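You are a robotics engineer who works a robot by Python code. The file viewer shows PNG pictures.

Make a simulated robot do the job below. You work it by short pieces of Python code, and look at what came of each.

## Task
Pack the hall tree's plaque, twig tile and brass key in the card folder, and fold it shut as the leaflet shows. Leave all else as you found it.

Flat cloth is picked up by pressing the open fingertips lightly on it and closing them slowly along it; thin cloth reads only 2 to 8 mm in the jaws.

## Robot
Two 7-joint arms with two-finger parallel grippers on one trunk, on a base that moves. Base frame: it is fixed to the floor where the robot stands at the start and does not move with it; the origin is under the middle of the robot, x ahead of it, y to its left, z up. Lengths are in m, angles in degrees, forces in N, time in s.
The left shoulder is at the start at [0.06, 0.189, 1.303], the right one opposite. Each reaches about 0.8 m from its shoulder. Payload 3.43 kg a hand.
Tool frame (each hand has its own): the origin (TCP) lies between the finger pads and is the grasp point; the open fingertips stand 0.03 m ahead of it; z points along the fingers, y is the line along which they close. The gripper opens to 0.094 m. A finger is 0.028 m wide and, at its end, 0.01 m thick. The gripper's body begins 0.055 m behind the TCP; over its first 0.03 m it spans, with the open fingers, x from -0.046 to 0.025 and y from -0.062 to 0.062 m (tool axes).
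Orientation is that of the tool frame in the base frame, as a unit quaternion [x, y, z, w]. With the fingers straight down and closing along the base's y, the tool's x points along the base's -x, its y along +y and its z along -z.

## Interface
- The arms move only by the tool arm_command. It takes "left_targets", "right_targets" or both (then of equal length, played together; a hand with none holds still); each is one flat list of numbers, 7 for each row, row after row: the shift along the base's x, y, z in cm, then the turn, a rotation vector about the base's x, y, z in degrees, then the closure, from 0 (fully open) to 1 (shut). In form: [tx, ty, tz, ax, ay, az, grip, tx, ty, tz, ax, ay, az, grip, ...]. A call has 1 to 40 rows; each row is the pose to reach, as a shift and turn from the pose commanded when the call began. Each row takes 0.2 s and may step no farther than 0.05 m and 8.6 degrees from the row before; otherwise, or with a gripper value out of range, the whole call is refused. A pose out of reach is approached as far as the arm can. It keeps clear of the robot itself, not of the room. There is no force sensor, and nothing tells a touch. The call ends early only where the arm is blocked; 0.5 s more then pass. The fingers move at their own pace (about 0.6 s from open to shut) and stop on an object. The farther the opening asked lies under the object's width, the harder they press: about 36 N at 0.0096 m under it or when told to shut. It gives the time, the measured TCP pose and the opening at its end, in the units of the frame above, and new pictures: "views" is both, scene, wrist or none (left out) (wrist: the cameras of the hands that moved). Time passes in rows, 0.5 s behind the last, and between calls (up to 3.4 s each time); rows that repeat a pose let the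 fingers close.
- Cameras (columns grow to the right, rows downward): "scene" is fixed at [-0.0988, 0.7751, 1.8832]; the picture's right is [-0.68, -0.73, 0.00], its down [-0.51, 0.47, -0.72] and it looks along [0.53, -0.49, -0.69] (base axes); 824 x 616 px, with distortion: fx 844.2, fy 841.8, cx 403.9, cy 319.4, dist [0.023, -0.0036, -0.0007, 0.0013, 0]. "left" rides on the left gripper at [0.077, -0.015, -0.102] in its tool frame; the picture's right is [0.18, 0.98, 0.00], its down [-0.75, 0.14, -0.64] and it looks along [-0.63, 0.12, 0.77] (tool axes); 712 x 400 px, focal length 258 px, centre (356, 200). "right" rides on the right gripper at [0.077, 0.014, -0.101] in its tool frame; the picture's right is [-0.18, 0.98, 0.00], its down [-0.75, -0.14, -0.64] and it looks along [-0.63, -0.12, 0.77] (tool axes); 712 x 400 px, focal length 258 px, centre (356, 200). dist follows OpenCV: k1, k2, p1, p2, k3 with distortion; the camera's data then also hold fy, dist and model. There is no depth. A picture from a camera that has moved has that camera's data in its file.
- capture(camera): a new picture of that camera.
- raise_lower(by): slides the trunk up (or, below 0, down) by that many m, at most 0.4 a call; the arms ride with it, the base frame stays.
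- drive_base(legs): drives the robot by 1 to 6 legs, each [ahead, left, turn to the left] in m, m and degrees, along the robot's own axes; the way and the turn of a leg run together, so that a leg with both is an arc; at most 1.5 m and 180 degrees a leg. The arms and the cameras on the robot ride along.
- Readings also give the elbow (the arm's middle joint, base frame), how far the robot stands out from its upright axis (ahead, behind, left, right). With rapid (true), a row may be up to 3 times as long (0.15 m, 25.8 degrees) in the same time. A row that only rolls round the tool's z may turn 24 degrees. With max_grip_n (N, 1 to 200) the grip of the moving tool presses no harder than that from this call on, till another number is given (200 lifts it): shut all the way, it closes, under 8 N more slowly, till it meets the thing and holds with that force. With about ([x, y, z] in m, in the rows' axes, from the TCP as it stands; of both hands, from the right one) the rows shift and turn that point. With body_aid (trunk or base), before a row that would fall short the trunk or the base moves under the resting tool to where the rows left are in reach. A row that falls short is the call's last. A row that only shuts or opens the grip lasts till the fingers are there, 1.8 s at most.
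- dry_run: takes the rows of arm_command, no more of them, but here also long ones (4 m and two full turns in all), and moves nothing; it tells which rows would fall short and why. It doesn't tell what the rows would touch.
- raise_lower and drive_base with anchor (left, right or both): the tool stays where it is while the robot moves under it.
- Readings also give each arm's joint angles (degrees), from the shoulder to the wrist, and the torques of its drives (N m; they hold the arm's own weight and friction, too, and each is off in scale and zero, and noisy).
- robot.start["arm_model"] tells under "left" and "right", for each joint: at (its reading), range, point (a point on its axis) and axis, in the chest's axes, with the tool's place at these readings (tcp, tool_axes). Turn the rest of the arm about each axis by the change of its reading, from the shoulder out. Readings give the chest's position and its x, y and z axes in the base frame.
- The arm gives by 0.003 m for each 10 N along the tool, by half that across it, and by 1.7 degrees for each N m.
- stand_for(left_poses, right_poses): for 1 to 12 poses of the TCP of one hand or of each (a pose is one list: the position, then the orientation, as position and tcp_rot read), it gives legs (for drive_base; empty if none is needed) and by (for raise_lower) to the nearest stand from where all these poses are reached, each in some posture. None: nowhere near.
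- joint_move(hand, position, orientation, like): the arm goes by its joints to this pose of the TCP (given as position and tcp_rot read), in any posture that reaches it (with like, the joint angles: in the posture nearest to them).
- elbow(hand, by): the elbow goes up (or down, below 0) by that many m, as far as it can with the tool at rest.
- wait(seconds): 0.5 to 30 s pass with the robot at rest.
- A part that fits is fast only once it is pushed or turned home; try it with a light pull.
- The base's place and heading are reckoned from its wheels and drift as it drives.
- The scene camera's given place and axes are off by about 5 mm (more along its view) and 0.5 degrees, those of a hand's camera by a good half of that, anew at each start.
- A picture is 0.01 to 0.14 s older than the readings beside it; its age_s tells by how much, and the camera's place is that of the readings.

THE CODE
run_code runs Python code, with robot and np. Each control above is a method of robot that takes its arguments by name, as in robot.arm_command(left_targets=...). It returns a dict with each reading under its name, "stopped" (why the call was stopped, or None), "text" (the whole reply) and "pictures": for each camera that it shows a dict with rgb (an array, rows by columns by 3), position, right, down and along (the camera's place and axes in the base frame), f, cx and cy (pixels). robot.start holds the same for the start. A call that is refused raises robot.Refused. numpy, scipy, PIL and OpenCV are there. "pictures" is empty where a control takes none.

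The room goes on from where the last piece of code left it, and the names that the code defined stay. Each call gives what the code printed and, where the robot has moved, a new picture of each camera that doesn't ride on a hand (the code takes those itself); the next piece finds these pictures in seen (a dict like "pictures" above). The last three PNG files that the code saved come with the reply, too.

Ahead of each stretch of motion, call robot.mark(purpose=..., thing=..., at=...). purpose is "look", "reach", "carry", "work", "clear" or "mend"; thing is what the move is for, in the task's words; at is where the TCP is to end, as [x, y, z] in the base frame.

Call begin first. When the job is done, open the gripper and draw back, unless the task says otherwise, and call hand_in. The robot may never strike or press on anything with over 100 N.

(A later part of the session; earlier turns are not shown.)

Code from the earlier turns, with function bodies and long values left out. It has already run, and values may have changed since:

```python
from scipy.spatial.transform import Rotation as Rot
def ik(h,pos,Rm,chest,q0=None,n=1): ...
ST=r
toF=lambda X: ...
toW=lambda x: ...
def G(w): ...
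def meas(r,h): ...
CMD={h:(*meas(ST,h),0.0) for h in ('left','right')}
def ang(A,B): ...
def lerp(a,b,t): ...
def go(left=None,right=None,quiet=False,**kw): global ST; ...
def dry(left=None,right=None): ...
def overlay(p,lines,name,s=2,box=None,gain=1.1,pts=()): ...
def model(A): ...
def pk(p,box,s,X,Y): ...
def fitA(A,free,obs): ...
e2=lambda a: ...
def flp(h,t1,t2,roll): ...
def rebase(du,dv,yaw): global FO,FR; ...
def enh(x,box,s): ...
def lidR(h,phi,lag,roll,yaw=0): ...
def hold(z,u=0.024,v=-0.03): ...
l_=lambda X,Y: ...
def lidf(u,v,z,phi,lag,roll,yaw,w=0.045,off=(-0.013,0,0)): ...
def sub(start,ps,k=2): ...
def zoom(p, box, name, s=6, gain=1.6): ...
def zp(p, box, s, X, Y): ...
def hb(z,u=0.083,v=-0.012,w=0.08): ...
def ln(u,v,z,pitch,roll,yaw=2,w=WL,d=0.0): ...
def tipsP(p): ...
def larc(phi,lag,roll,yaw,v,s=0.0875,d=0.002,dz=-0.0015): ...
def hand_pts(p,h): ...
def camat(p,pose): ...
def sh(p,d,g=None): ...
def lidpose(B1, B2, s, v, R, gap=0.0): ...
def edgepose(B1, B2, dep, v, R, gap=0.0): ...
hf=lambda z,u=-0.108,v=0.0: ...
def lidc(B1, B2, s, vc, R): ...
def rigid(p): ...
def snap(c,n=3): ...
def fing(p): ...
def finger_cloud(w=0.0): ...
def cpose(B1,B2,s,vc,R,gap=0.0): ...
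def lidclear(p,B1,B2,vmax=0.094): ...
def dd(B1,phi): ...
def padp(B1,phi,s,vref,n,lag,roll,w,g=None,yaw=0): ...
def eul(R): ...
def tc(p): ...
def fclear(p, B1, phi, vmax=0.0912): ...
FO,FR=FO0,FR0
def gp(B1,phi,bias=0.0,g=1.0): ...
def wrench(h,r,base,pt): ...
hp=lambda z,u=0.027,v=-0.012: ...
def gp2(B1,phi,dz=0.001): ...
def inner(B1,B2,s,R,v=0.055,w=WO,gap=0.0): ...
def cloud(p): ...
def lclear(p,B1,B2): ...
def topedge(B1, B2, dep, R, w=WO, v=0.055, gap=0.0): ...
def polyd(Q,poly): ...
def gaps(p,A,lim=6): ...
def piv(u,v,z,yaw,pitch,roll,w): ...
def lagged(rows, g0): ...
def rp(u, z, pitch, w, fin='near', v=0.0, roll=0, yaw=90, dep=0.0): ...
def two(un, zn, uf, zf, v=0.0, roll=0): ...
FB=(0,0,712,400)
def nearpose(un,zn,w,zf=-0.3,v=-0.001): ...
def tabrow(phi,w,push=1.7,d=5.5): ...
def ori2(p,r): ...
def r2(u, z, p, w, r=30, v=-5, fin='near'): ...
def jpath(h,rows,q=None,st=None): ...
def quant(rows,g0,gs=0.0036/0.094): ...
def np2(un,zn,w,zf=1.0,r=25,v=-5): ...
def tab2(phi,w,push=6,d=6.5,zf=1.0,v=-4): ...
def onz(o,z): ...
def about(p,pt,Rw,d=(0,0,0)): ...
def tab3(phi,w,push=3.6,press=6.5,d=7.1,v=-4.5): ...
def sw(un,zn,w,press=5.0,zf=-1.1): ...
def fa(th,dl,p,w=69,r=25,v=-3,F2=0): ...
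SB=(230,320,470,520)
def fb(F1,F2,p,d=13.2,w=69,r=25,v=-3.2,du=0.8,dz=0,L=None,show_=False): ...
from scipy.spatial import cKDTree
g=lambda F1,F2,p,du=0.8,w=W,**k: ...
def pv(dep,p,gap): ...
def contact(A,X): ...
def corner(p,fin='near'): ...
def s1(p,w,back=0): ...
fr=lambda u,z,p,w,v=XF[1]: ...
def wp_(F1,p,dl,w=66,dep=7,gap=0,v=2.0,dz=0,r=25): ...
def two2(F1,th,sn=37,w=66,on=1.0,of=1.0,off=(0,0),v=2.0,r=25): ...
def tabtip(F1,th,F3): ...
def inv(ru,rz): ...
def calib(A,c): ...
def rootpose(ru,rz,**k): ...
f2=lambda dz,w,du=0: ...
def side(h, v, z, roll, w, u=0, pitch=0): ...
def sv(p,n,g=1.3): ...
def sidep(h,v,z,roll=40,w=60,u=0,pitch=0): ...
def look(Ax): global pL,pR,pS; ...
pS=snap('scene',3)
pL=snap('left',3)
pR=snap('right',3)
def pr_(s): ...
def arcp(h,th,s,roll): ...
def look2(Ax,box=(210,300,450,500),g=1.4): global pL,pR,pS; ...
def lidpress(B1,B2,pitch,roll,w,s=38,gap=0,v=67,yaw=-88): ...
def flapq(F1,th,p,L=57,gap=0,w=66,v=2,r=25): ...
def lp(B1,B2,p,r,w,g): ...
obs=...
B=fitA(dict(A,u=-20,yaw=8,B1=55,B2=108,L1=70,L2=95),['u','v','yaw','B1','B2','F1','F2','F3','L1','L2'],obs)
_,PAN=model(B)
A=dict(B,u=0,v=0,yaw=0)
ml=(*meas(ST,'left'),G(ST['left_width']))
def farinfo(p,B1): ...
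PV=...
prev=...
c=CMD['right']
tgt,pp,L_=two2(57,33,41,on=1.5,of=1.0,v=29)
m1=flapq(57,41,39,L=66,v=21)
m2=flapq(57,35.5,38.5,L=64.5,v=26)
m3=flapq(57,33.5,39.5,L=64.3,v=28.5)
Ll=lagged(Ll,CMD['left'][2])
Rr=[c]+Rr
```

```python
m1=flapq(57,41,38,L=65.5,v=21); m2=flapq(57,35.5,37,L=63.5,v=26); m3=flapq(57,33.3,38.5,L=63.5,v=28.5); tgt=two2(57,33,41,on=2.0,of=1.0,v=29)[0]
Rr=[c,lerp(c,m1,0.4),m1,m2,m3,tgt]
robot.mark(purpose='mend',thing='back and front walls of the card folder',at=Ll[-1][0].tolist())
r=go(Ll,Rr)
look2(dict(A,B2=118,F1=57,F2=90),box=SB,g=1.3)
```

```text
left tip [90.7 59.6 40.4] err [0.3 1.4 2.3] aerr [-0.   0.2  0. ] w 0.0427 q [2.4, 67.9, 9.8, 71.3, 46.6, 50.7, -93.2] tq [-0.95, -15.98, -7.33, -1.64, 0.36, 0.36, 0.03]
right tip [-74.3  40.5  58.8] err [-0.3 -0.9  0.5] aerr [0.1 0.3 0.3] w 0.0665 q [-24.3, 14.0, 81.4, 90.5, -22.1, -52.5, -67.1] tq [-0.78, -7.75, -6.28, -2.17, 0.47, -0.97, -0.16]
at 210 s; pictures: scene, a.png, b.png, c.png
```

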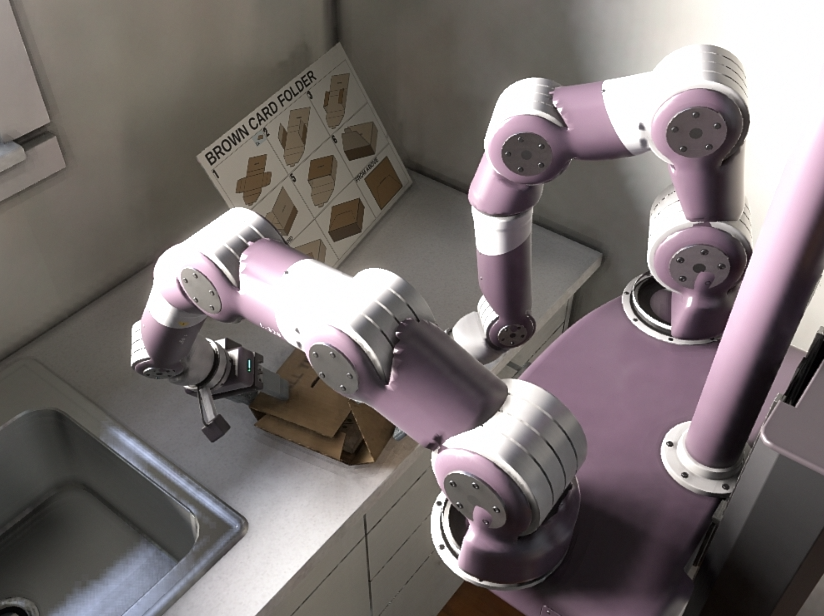

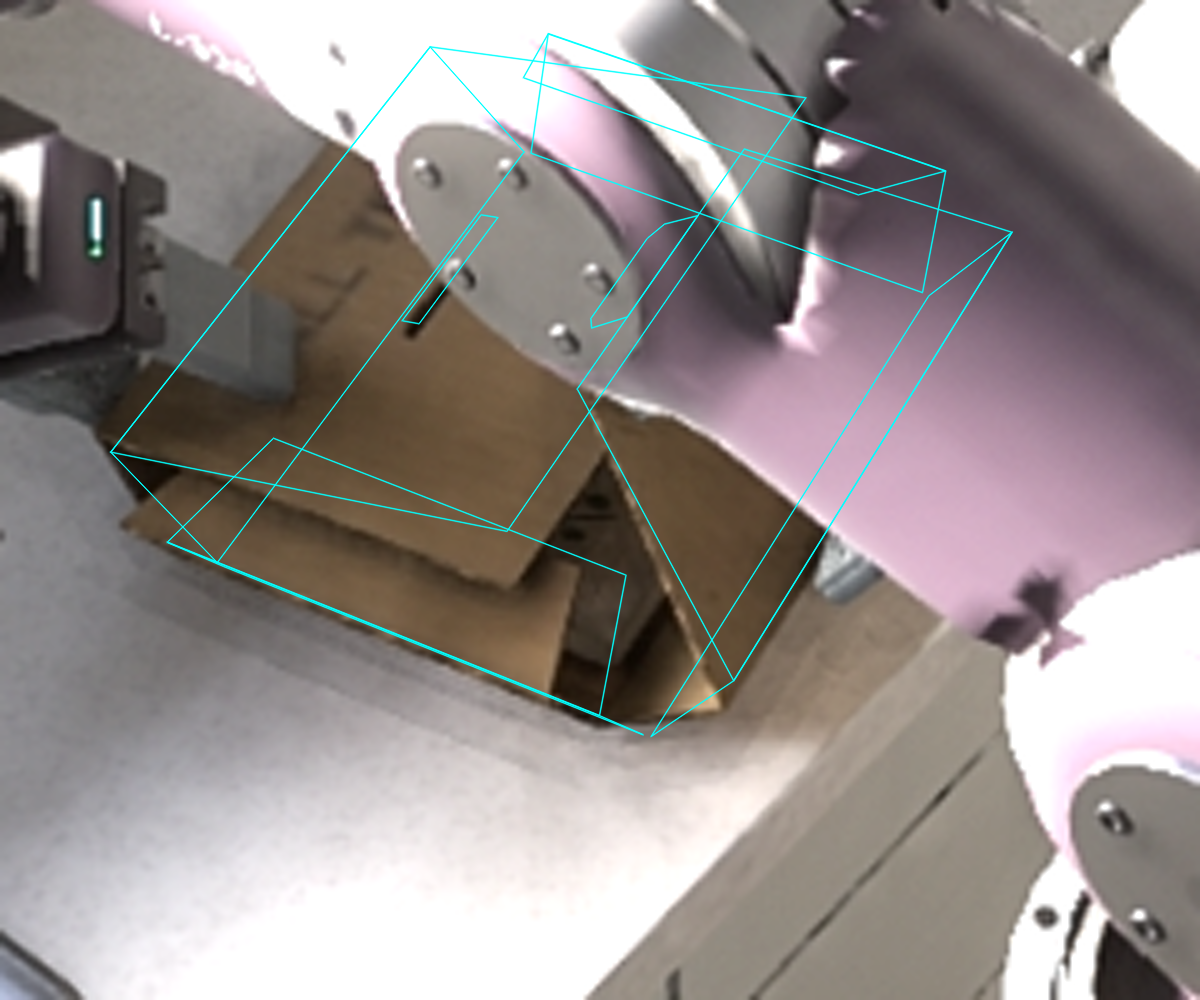

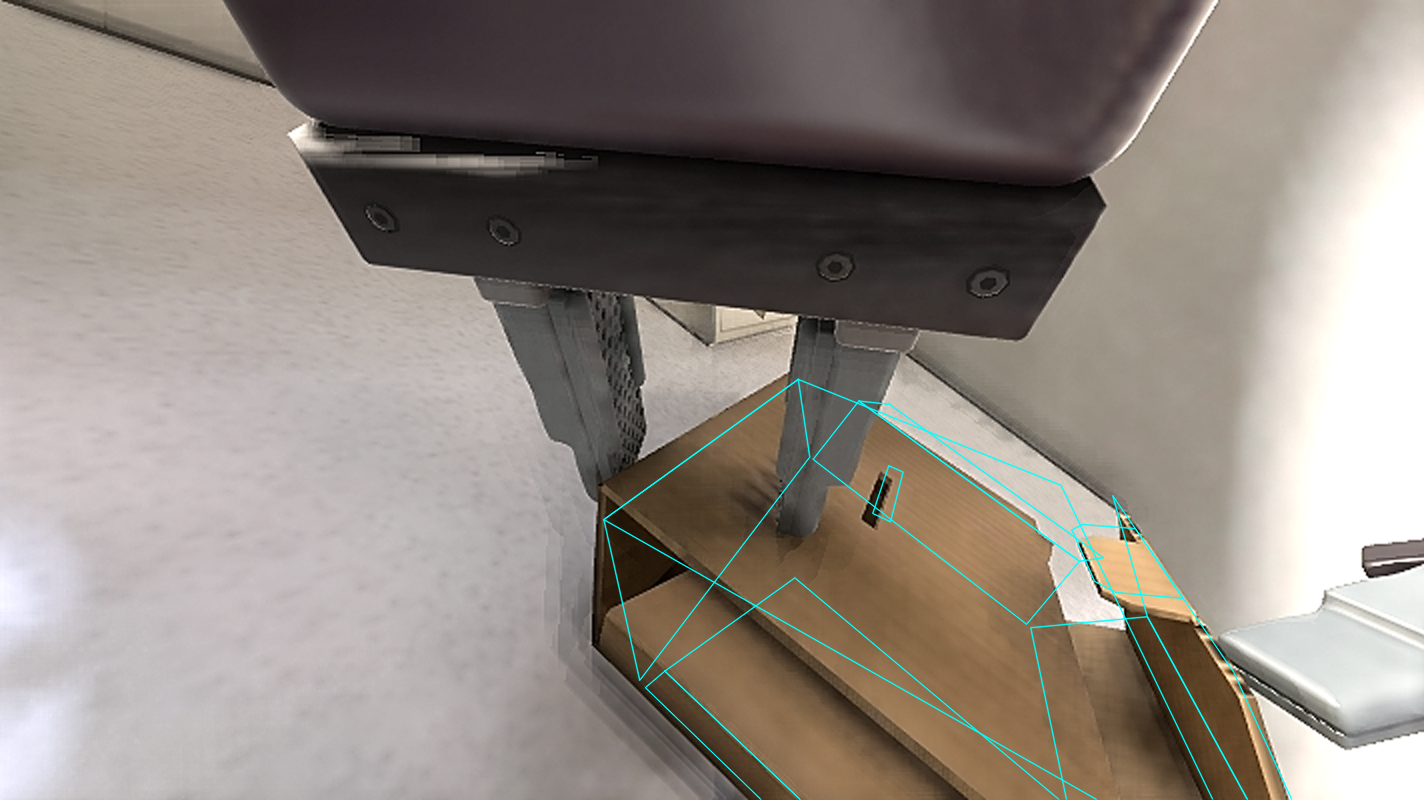

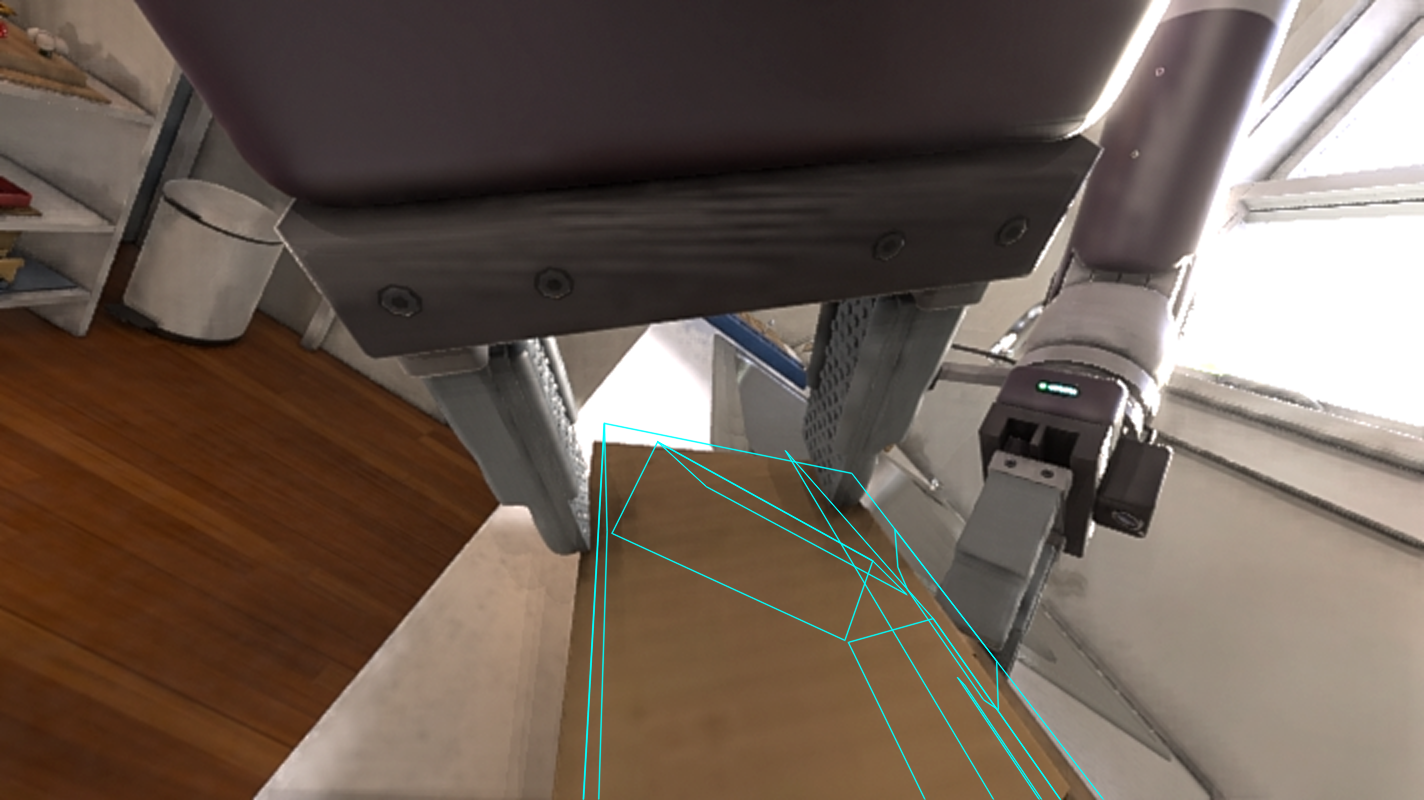

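```python
obs=[('B1l',pk(pS,SB,5,98,434)),('B2l',pk(pS,SB,5,512,587)),('L1b',pk(pS,SB,5,122,524)),('L1f',pk(pS,SB,5,548,699)),('L2f',pk(pS,SB,5,578,566)),('F0l',pk(pS,SB,5,600,724)),('F1l',pk(pS,SB,5,721,708)),('S0l',pk(pS,SB,5,402,332)),
('B1l',pk(pL,FB,2,601,486)),('B0l',pk(pL,FB,2,596,644)),('L1b',pk(pL,FB,2,608,616)),('B2r',pk(pL,FB,2,1036,520)),('S0l',pk(pL,FB,2,863,523)),('S1r',pk(pL,FB,2,893,477)),('F1r',pk(pL,FB,2,1125,632)),('F0r',pk(pL,FB,2,1068,623)),('F2r',pk(pL,FB,2,1122,513)),('T2r',pk(pL,FB,2,1080,543)),('T2l',pk(pL,FB,2,1099,593)),
('F1l',pk(pR,FB,2,594,442))]
B=fitA(dict(A,u=10,B1=70,B2=108,F1=42,F2=95,L1=65,L2=105),['u','v','yaw','B1','B2','F1','F2','F3','L1','L2'],obs)
B2_=fitA(B,['u','v','yaw','B1','B2','F1','F2','F3','L1','L2','rx','ry','z'],obs)
_,PAN=model(B)
overlay(pS,PAN,'a.png',s=5,box=SB,gain=1.4); overlay(pL,PAN,'b.png',s=2,gain=1.3); overlay(pR,PAN,'c.png',s=2,gain=1.3)
for h in('left','right'): print(h,gaps((*meas(ST,h),G(ST[h+'_width'])),B,12))
```

```text
{'u': 10.2, 'v': 1.4, 'yaw': -2.1, 'B1': 59.3, 'B2': 116.6, 'F1': 41.1, 'F2': 100.9, 'F3': 71.5, 'L1': 58.0, 'L2': 105.9} res [-0.6 -1.4 -2.1 -1.   0.6 -0.1 -0.7  1.9 -0.3  0.2  0.2  1.  -1.2  0.5
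 -0.6 -0.1 -0.3  0.2 -4.6  1.3 -2.5 -1.6 -2.2 -1.   1.8  0.8 -0.4 -3.4
 -8.1 -3.6 24.5  0.2 -0.1 -0.4  0.5  0.5 -0.3 -0.4 -2.4  1.8]
{'u': 10.7, 'v': 0.2, 'yaw': -2.0, 'B1': 61.6, 'B2': 116.6, 'F1': 35.5, 'F2': 106.6, 'F3': 68.0, 'L1': 59.1, 'L2': 113.9, 'rx': -1.1, 'ry': 1.6, 'z': 1.2} res [ -0.3  -0.9  -1.7   0.2   0.4  -0.3  -1.1  -0.1  -0.3   0.1   0.4  -0.8
   0.2   0.7  -0.4   0.    0.3  -1.6  -4.3   1.3  -0.2  -0.2  -2.6  -0.2
   2.3   0.3  -0.5  -3.1 -12.4  -2.2  20.9   4.9  -0.8  -0.1   0.4   1.
   0.4  -0.7  -0.1   2.1]
left {'L2-': 6.7, 'B1+': -0.8, 'B2+': -0.7, 'B2-': 1.5, 'zmin': 23.2}
right {'F1+': 0.8, 'F2+': -0.9, 'F2-': 2.5, 'T-': 5.9, 'zmin': 27.6}
at 210 s; pictures: a.png, b.png, c.png
```

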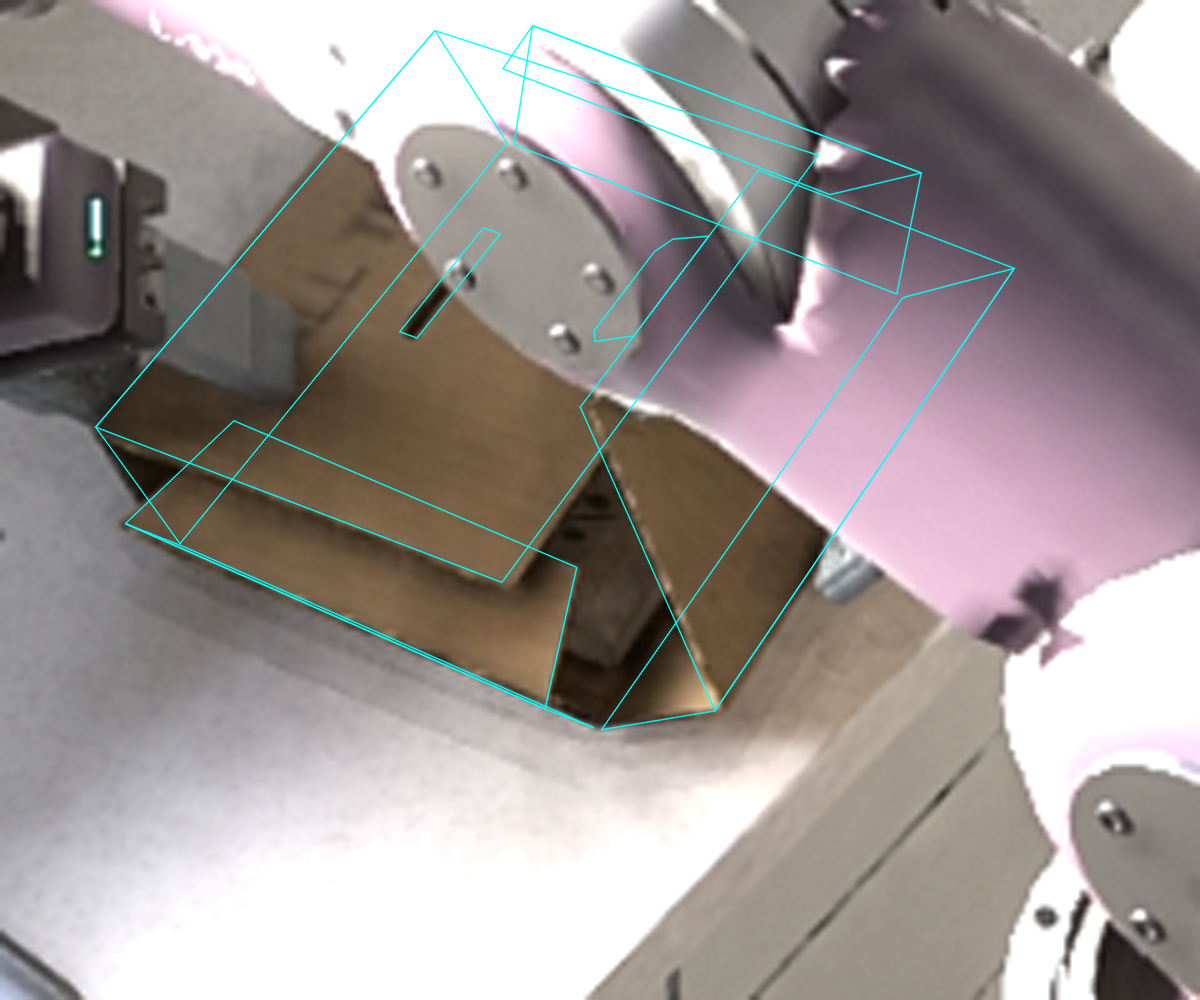

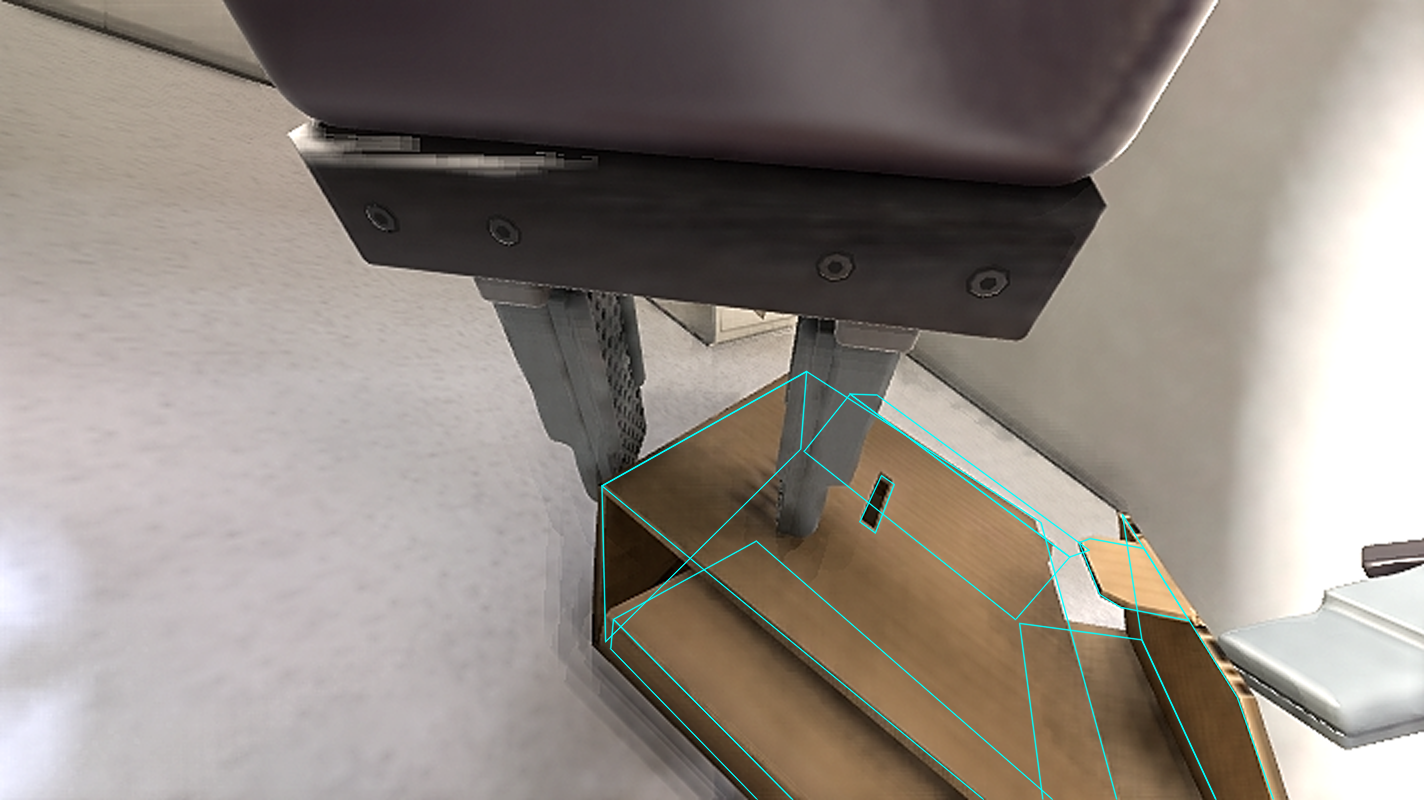

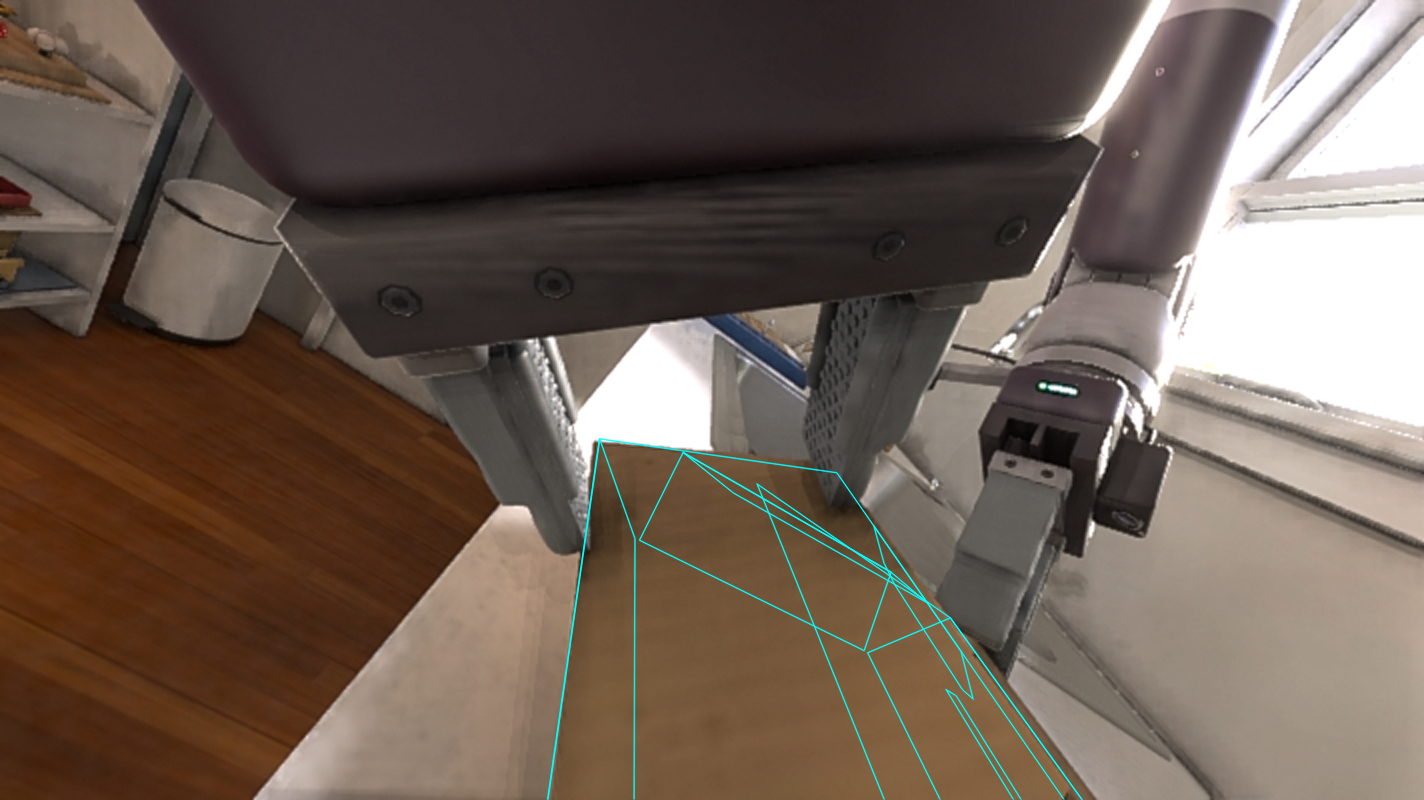

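```python
obs=[o for o in obs if o[0] not in('F0r','F1r')]
B=fitA(B,['u','v','yaw','B1','B2','F1','F2','F3','L1','L2'],obs)
B2_=fitA(B,['u','v','yaw','B1','B2','F1','F2','F3','L1','L2','rx','ry','z'],obs)
for X in (B,B2_):
    P_,_=model(X); print({k:(P_[k]*1000).round(1) for k in('F1l','F1r','F0l','B1l','B1r','B2l','T2l','F2l')})
mr=(*meas(ST,'right'),G(ST['right_width'])); print(tipsP(mr).round(1)); ml=(*meas(ST,'left'),G(ST['left_width'])); print(tipsP(ml).round(1))
zoom(pR,(470,400,750,640),'c.png',s=8,gain=1.6); zoom(pL,(500,380,900,700),'b.png',s=6,gain=1.8); zoom(pS,(700,780,860,940),'a.png',s=12,gain=1.6)
```

```text
{'u': 13.4, 'v': 1.9, 'yaw': -0.9, 'B1': 63.4, 'B2': 113.1, 'F1': 37.8, 'F2': 102.2, 'F3': 72.7, 'L1': 59.8, 'L2': 110.8} res [-0.8 -0.6 -0.9 -0.8 -0.3 -0.3 -0.5  0.3 -0.2  0.1 -0.3  0.2 -0.4  0.7
 -0.9  0.1 -0.7 -1.4 -0.6  0.8 -0.4 -0.2 -0.4  0.6  1.   0.7 -0.2 -2.6
  1.   0.3  0.7  0.8 -1.2 -0.8 -0.4 -1. ]
{'u': 13.5, 'v': 2.1, 'yaw': -0.8, 'B1': 63.7, 'B2': 113.7, 'F1': 36.6, 'F2': 104.0, 'F3': 71.6, 'L1': 59.9, 'L2': 112.5, 'rx': -0.3, 'ry': 0.2, 'z': 0.4} res [-1.1 -0.5 -0.9 -0.1 -0.6 -0.3 -0.6 -0.1 -0.3  0.1 -0.3 -0.2  0.   0.7
 -1.1  0.2 -0.6 -1.1 -0.7  0.8 -0.3 -0.2 -0.3  0.6  0.8  0.7 -0.4 -2.3
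  0.9  0.6  0.7  1.  -1.1 -1.   0.1 -0.2]
{'F1l': array([-95.2,  94.8,  29.4]), 'F1r': array([-98.1, -87.6,  29.4]), 'F0l': array([-56.1,  94.2,  -1. ]), 'B1l': array([106.3,  91.7,  40.1]), 'B1r': array([103.5, -90.7,  40.1]), 'B2l': array([-30.2,  93.8,  48.5]), 'T2l': array([-18.7,  19.4,  70.9]), 'F2l': array([-34.1,  53.2,  81.2])}
{'F1l': array([-95.8,  95. ,  29.9]), 'F1r': array([-98.4, -87.4,  30.8]), 'F0l': array([-56.1,  94.3,   0.2]), 'B1l': array([106.2,  92.2,  40.8]), 'B1r': array([103.6, -90.1,  41.8]), 'B2l': array([-30.4,  94.2,  47.5]), 'T2l': array([-18.4,  19.9,  71. ]), 'F2l': array([-33.9,  53.7,  81. ])}
[[ -53.2   53.3   85.2]
 [ -47.6   53.3   90.1]
 [-103.4   53.1   41.5]
 [-109.    53.1   36.5]
 [ -45.3   27.9   76.2]
 [ -39.7   28.    81.1]
 [ -95.5   27.8   32.5]
 [-101.1   27.8   27.6]]
[[ 78.4  42.5  54.9]
 [ 71.9  40.5  58.1]
 [115.5  54.1  37.1]
 [122.   56.2  33.9]
 [ 66.   65.   43.8]
 [ 59.5  63.   46.9]
 [103.   76.6  25.9]
 [109.5  78.6  22.8]]
at 210 s; pictures: c.png, b.png, a.png
```

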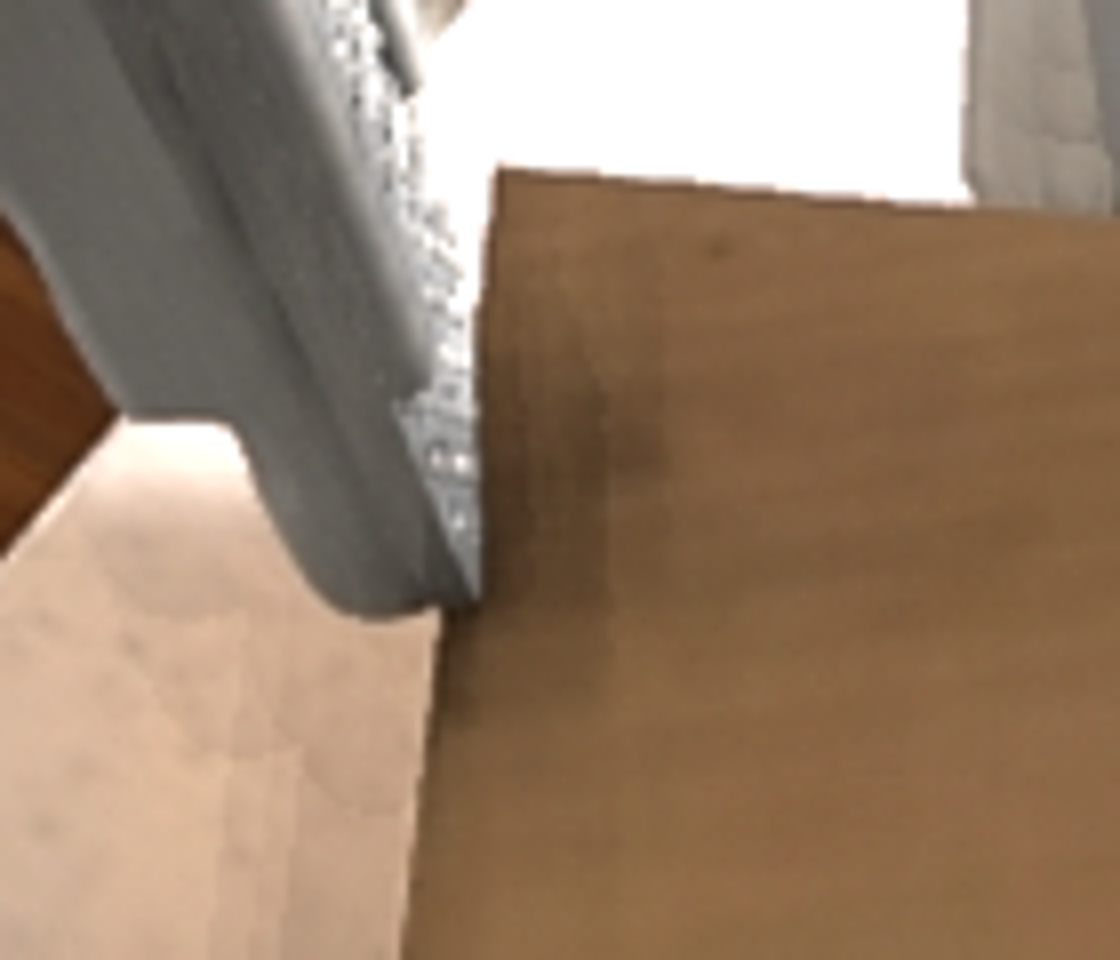

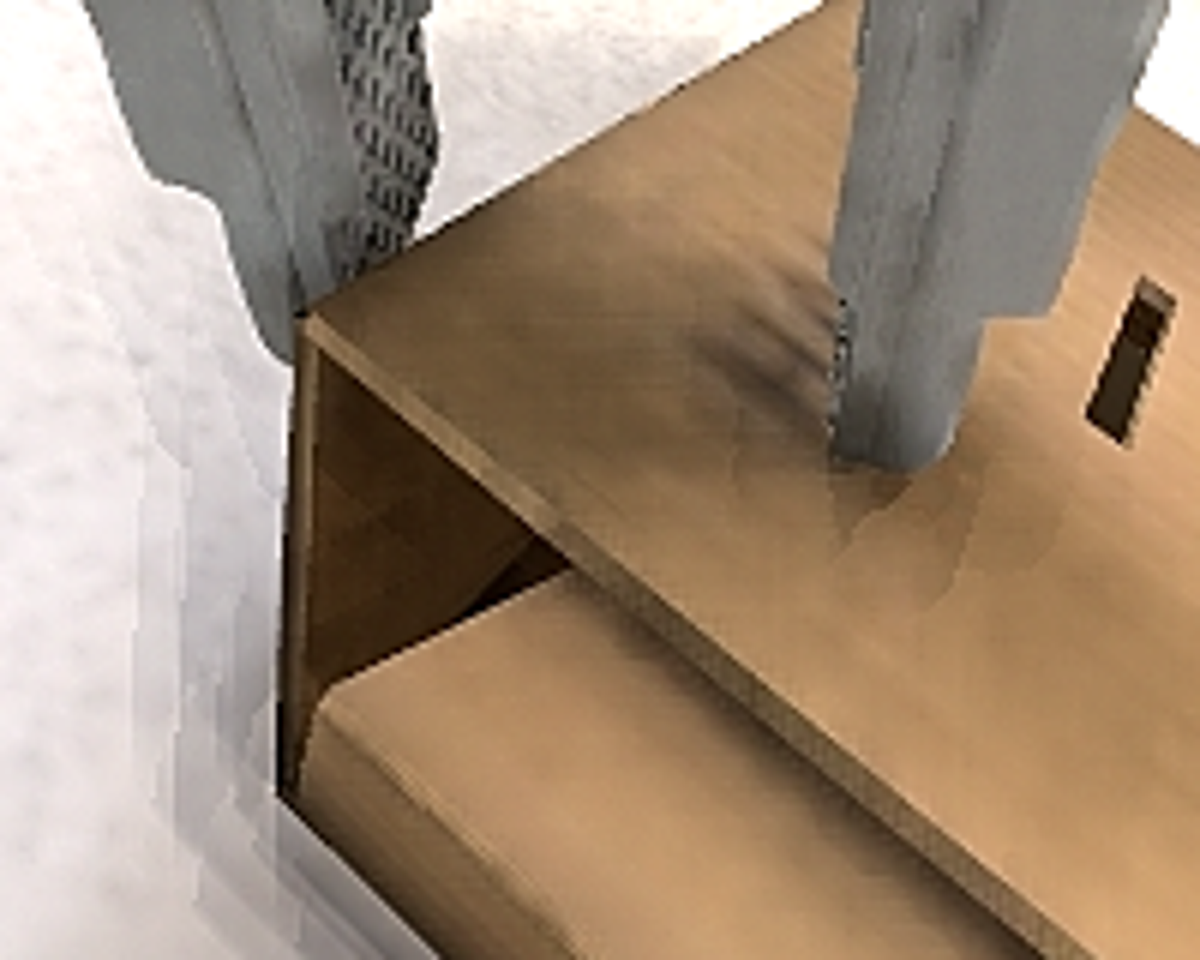

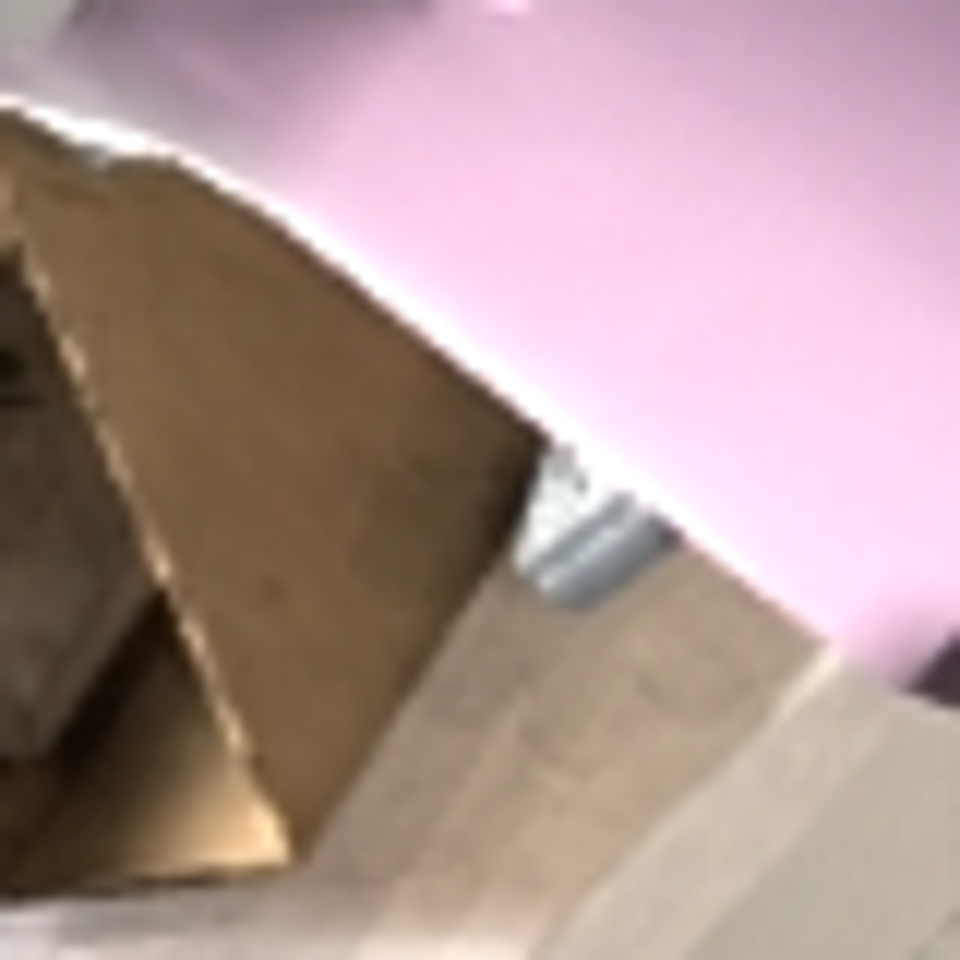

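```python
rebase(B['u'],B['v'],B['yaw']); A=dict(B,u=0,v=0,yaw=0,R1=60,R2=110)
c=CMD['right']; XF=corner(c,'far'); print(XF,corner(c),eul(c[1]))
W_=73
e1=eul(c[1])
def keepfar(p,w,adv=0):
    w0=0.094*(1-p[2]); return (p[0]+p[1]@np.array([0,(w/1000-w0)/2,adv/1000]),p[1],G(w/1000))
Rr=lagged([keepfar(c,W_,0.5)],c[2])+[keepfar(c,W_,4.5),keepfar(c,W_,9)]
FP=[(46,31.5),(54,31),(62,29.5),(69,26.5),(74,23.5),(78,20.5),(80,19)]
def two3(F1,th,sn=40,w=W_,lead=0,v=27):
    p,pp,L_=two2(F1,th,sn,w=w,on=1.0,of=1.0,v=v)
    a=np.radians(F1); Hh=np.array([-70.9-49.6*np.cos(a),-1+49.6*np.sin(a)]); y=np.array([np.cos(np.radians(pp)),np.sin(np.radians(pp))])
    g=(Hh-corner(p)[[0,2]])@y-1.3      # crease against the pad
    d=(min(g,0)+lead)*y
    return sh(p,(d[0]/1000,0,d[1]/1000)),pp,L_,g
for F1,th in FP:
    p,pp,L_,g=two3(F1,th,lead=max(0,(F1-56)/24*1.3)); Rr.append(p); print(F1,th,round(pp,1),round(L_,1),round(g,1),corner(p).round(1),corner(p,'far').round(1),tabtip(F1,th,73)[1].round(1))
print([ (corner(p).round(1),corner(p,'far').round(1)) for p in Rr[:4]])
cl=CMD['left']
def withlid(p,B1a,aa,B1b,ab,du=0):
    h=lambda b:toW([0.0709+0.046*np.cos(np.radians(b)),0,-0.001+0.046*np.sin(np.radians(b))])
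    Rw=Rot.from_rotvec(-FR[:,1]*np.radians(ab-aa)).as_matrix()
    return (h(B1b)+Rw@(p[0]-h(B1a))+FR[:,0]*du/1000,Rw@p[1],p[2])
Ll=[cl]*6+[withlid(cl,63.4,176.5,b,a_) for b,a_ in((66,177),(73,178),(80,179),(85,179.3),(88,179.5))]
print(tipsP(Ll[-1]).round(1)[4:],len(Ll),len(Rr))
fin=two3(90,0)[0]; print('hh',cKDTree(cloud(Ll[-1])[1]).query(cloud(fin)[1])[0].min(),eul(fin[1]))
jpath('right',Rr+[fin]); dry(Ll,Rr+[fin]);
```

```text
[-59.19091135  26.17349853  75.91133907] [-108.71984824   25.39543582   32.29621522] [111.  36.  32.]
46 31.5 39.8 73.3 -1.0 [-100.2   27.    26.4] [-44.1  27.   73.2] [-22.4  64.2]
54 31 39.4 72.1 0.3 [-95.2  27.   30.8] [-38.8  27.   77.1] [-16.8  67.9]
62 29.5 37.8 71.0 1.3 [-90.3  27.   34. ] [-32.6  27.   78.8] [-10.3  69.4]
69 26.5 34.7 70.3 2.0 [-85.6  27.   36.4] [-25.6  27.   78. ] [-3.5 67.5]
74 23.5 31.7 70.0 2.3 [-82.1  27.   37.7] [-19.9  27.   76. ] [ 1.7 64.4]
78 20.5 28.6 69.9 2.4 [-79.1  27.   38.5] [-15.1  27.   73.5] [ 5.8 60.7]
80 19 27.1 69.8 2.5 [-77.7  27.   38.8] [-12.7  27.   72.1] [ 7.9 58.7]
[(array([-111.1,   25.6,   29.6]), array([-61.5,  26.3,  73.3])), (array([-113.7,   25.5,   27.3]), array([-58.9,  26.4,  75.6])), (array([-111.3,   27.3,   24.6]), array([-56.5,  28.1,  72.9])), (array([-108.6,   29.2,   21.5]), array([-53.9,  30.1,  69.8]))]
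[[32.7 62.6 44. ]
 [26.1 60.5 46.8]
 [69.9 74.6 28.5]
 [76.5 76.7 25.7]] 11 11
hh 0.022418005625249003 [94.  8. 25.]
[-90.2  38.1  55.7] 0.0 [-25.  15.  82.  90. -21. -53. -67.]
[-90.2  38.1  55.7] 0.0 [-25.  15.  82.  90. -21. -53. -67.]
[-87.9  39.9  53. ] 0.0 [-25.  16.  82.  89. -21. -53. -67.]
[-85.2  41.8  50. ] 0.0 [-26.  17.  82.  88. -20. -53. -67.]
[-75.8  39.2  54.2] 0.0 [-25.  16.  79.  88. -22. -49. -65.]
[-70.6  39.2  58.3] 0.0 [-24.  16.  78.  88. -23. -48. -64.]
[-65.   39.2  60.9] 0.0 [-24.  16.  76.  89. -25. -45. -62.]
[-58.8  39.2  61.9] 0.0 [-23.  17.  73.  89. -29. -40. -57.]
[-54.   39.2  61.7] 0.0 [-22.  18.  69.  89. -33. -36. -52.]
[-49.9  39.2  61. ] 0.0 [-22.  20.  65.  89. -39. -33. -47.]
[-47.8  39.2  60.5] 0.0 [-22.  21.  63.  89. -41. -31. -44.]
[-36.6  39.2  49.9] 0.0 [-19.  43.  29.  96. -90. -24.   8.]
every row is in reach
at 210 s; pictures: scene
```

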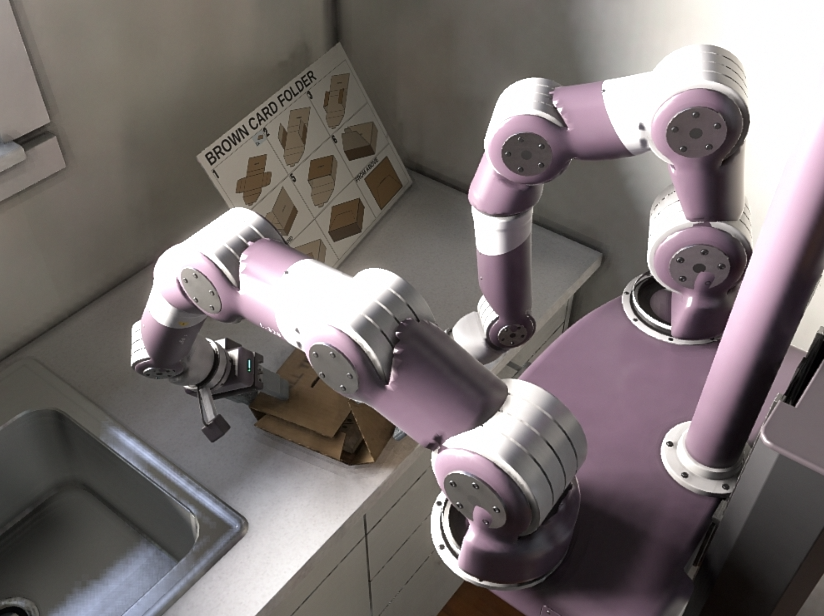

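```python
Rr=lagged([keepfar(c,W_,-1.5)],c[2])+[keepfar(c,W_,3),keepfar(c,W_,8)]+[two3(F1,th)[0] for F1,th in FP[:3]]
robot.mark(purpose='mend',thing='front wall of the card folder',at=Rr[-1][0].tolist())
r=go(right=Rr)
look2(dict(A,F1=62,F2=88.5),box=SB,g=1.3)
```

```text
left tip [76.  58.4 41.8] err [-0.3  0.9  3.8] aerr [ 0.2 -0.1 -0.1] w 0.042 q [2.2, 67.4, 10.1, 71.7, 46.8, 50.2, -93.4] tq [-0.76, -15.88, -8.36, -2.32, 0.34, 0.36, 0.05]
right tip [-64.5  39.8  60.8] err [0.8 0.6 0.1] aerr [0.1 0.1 0.1] w 0.0735 q [-23.5, 15.4, 76.3, 89.0, -25.5, -44.8, -61.7] tq [-1.47, -9.27, -6.56, -1.45, 0.28, -1.08, -0.06]
at 212 s; pictures: scene, a.png, b.png, c.png
```

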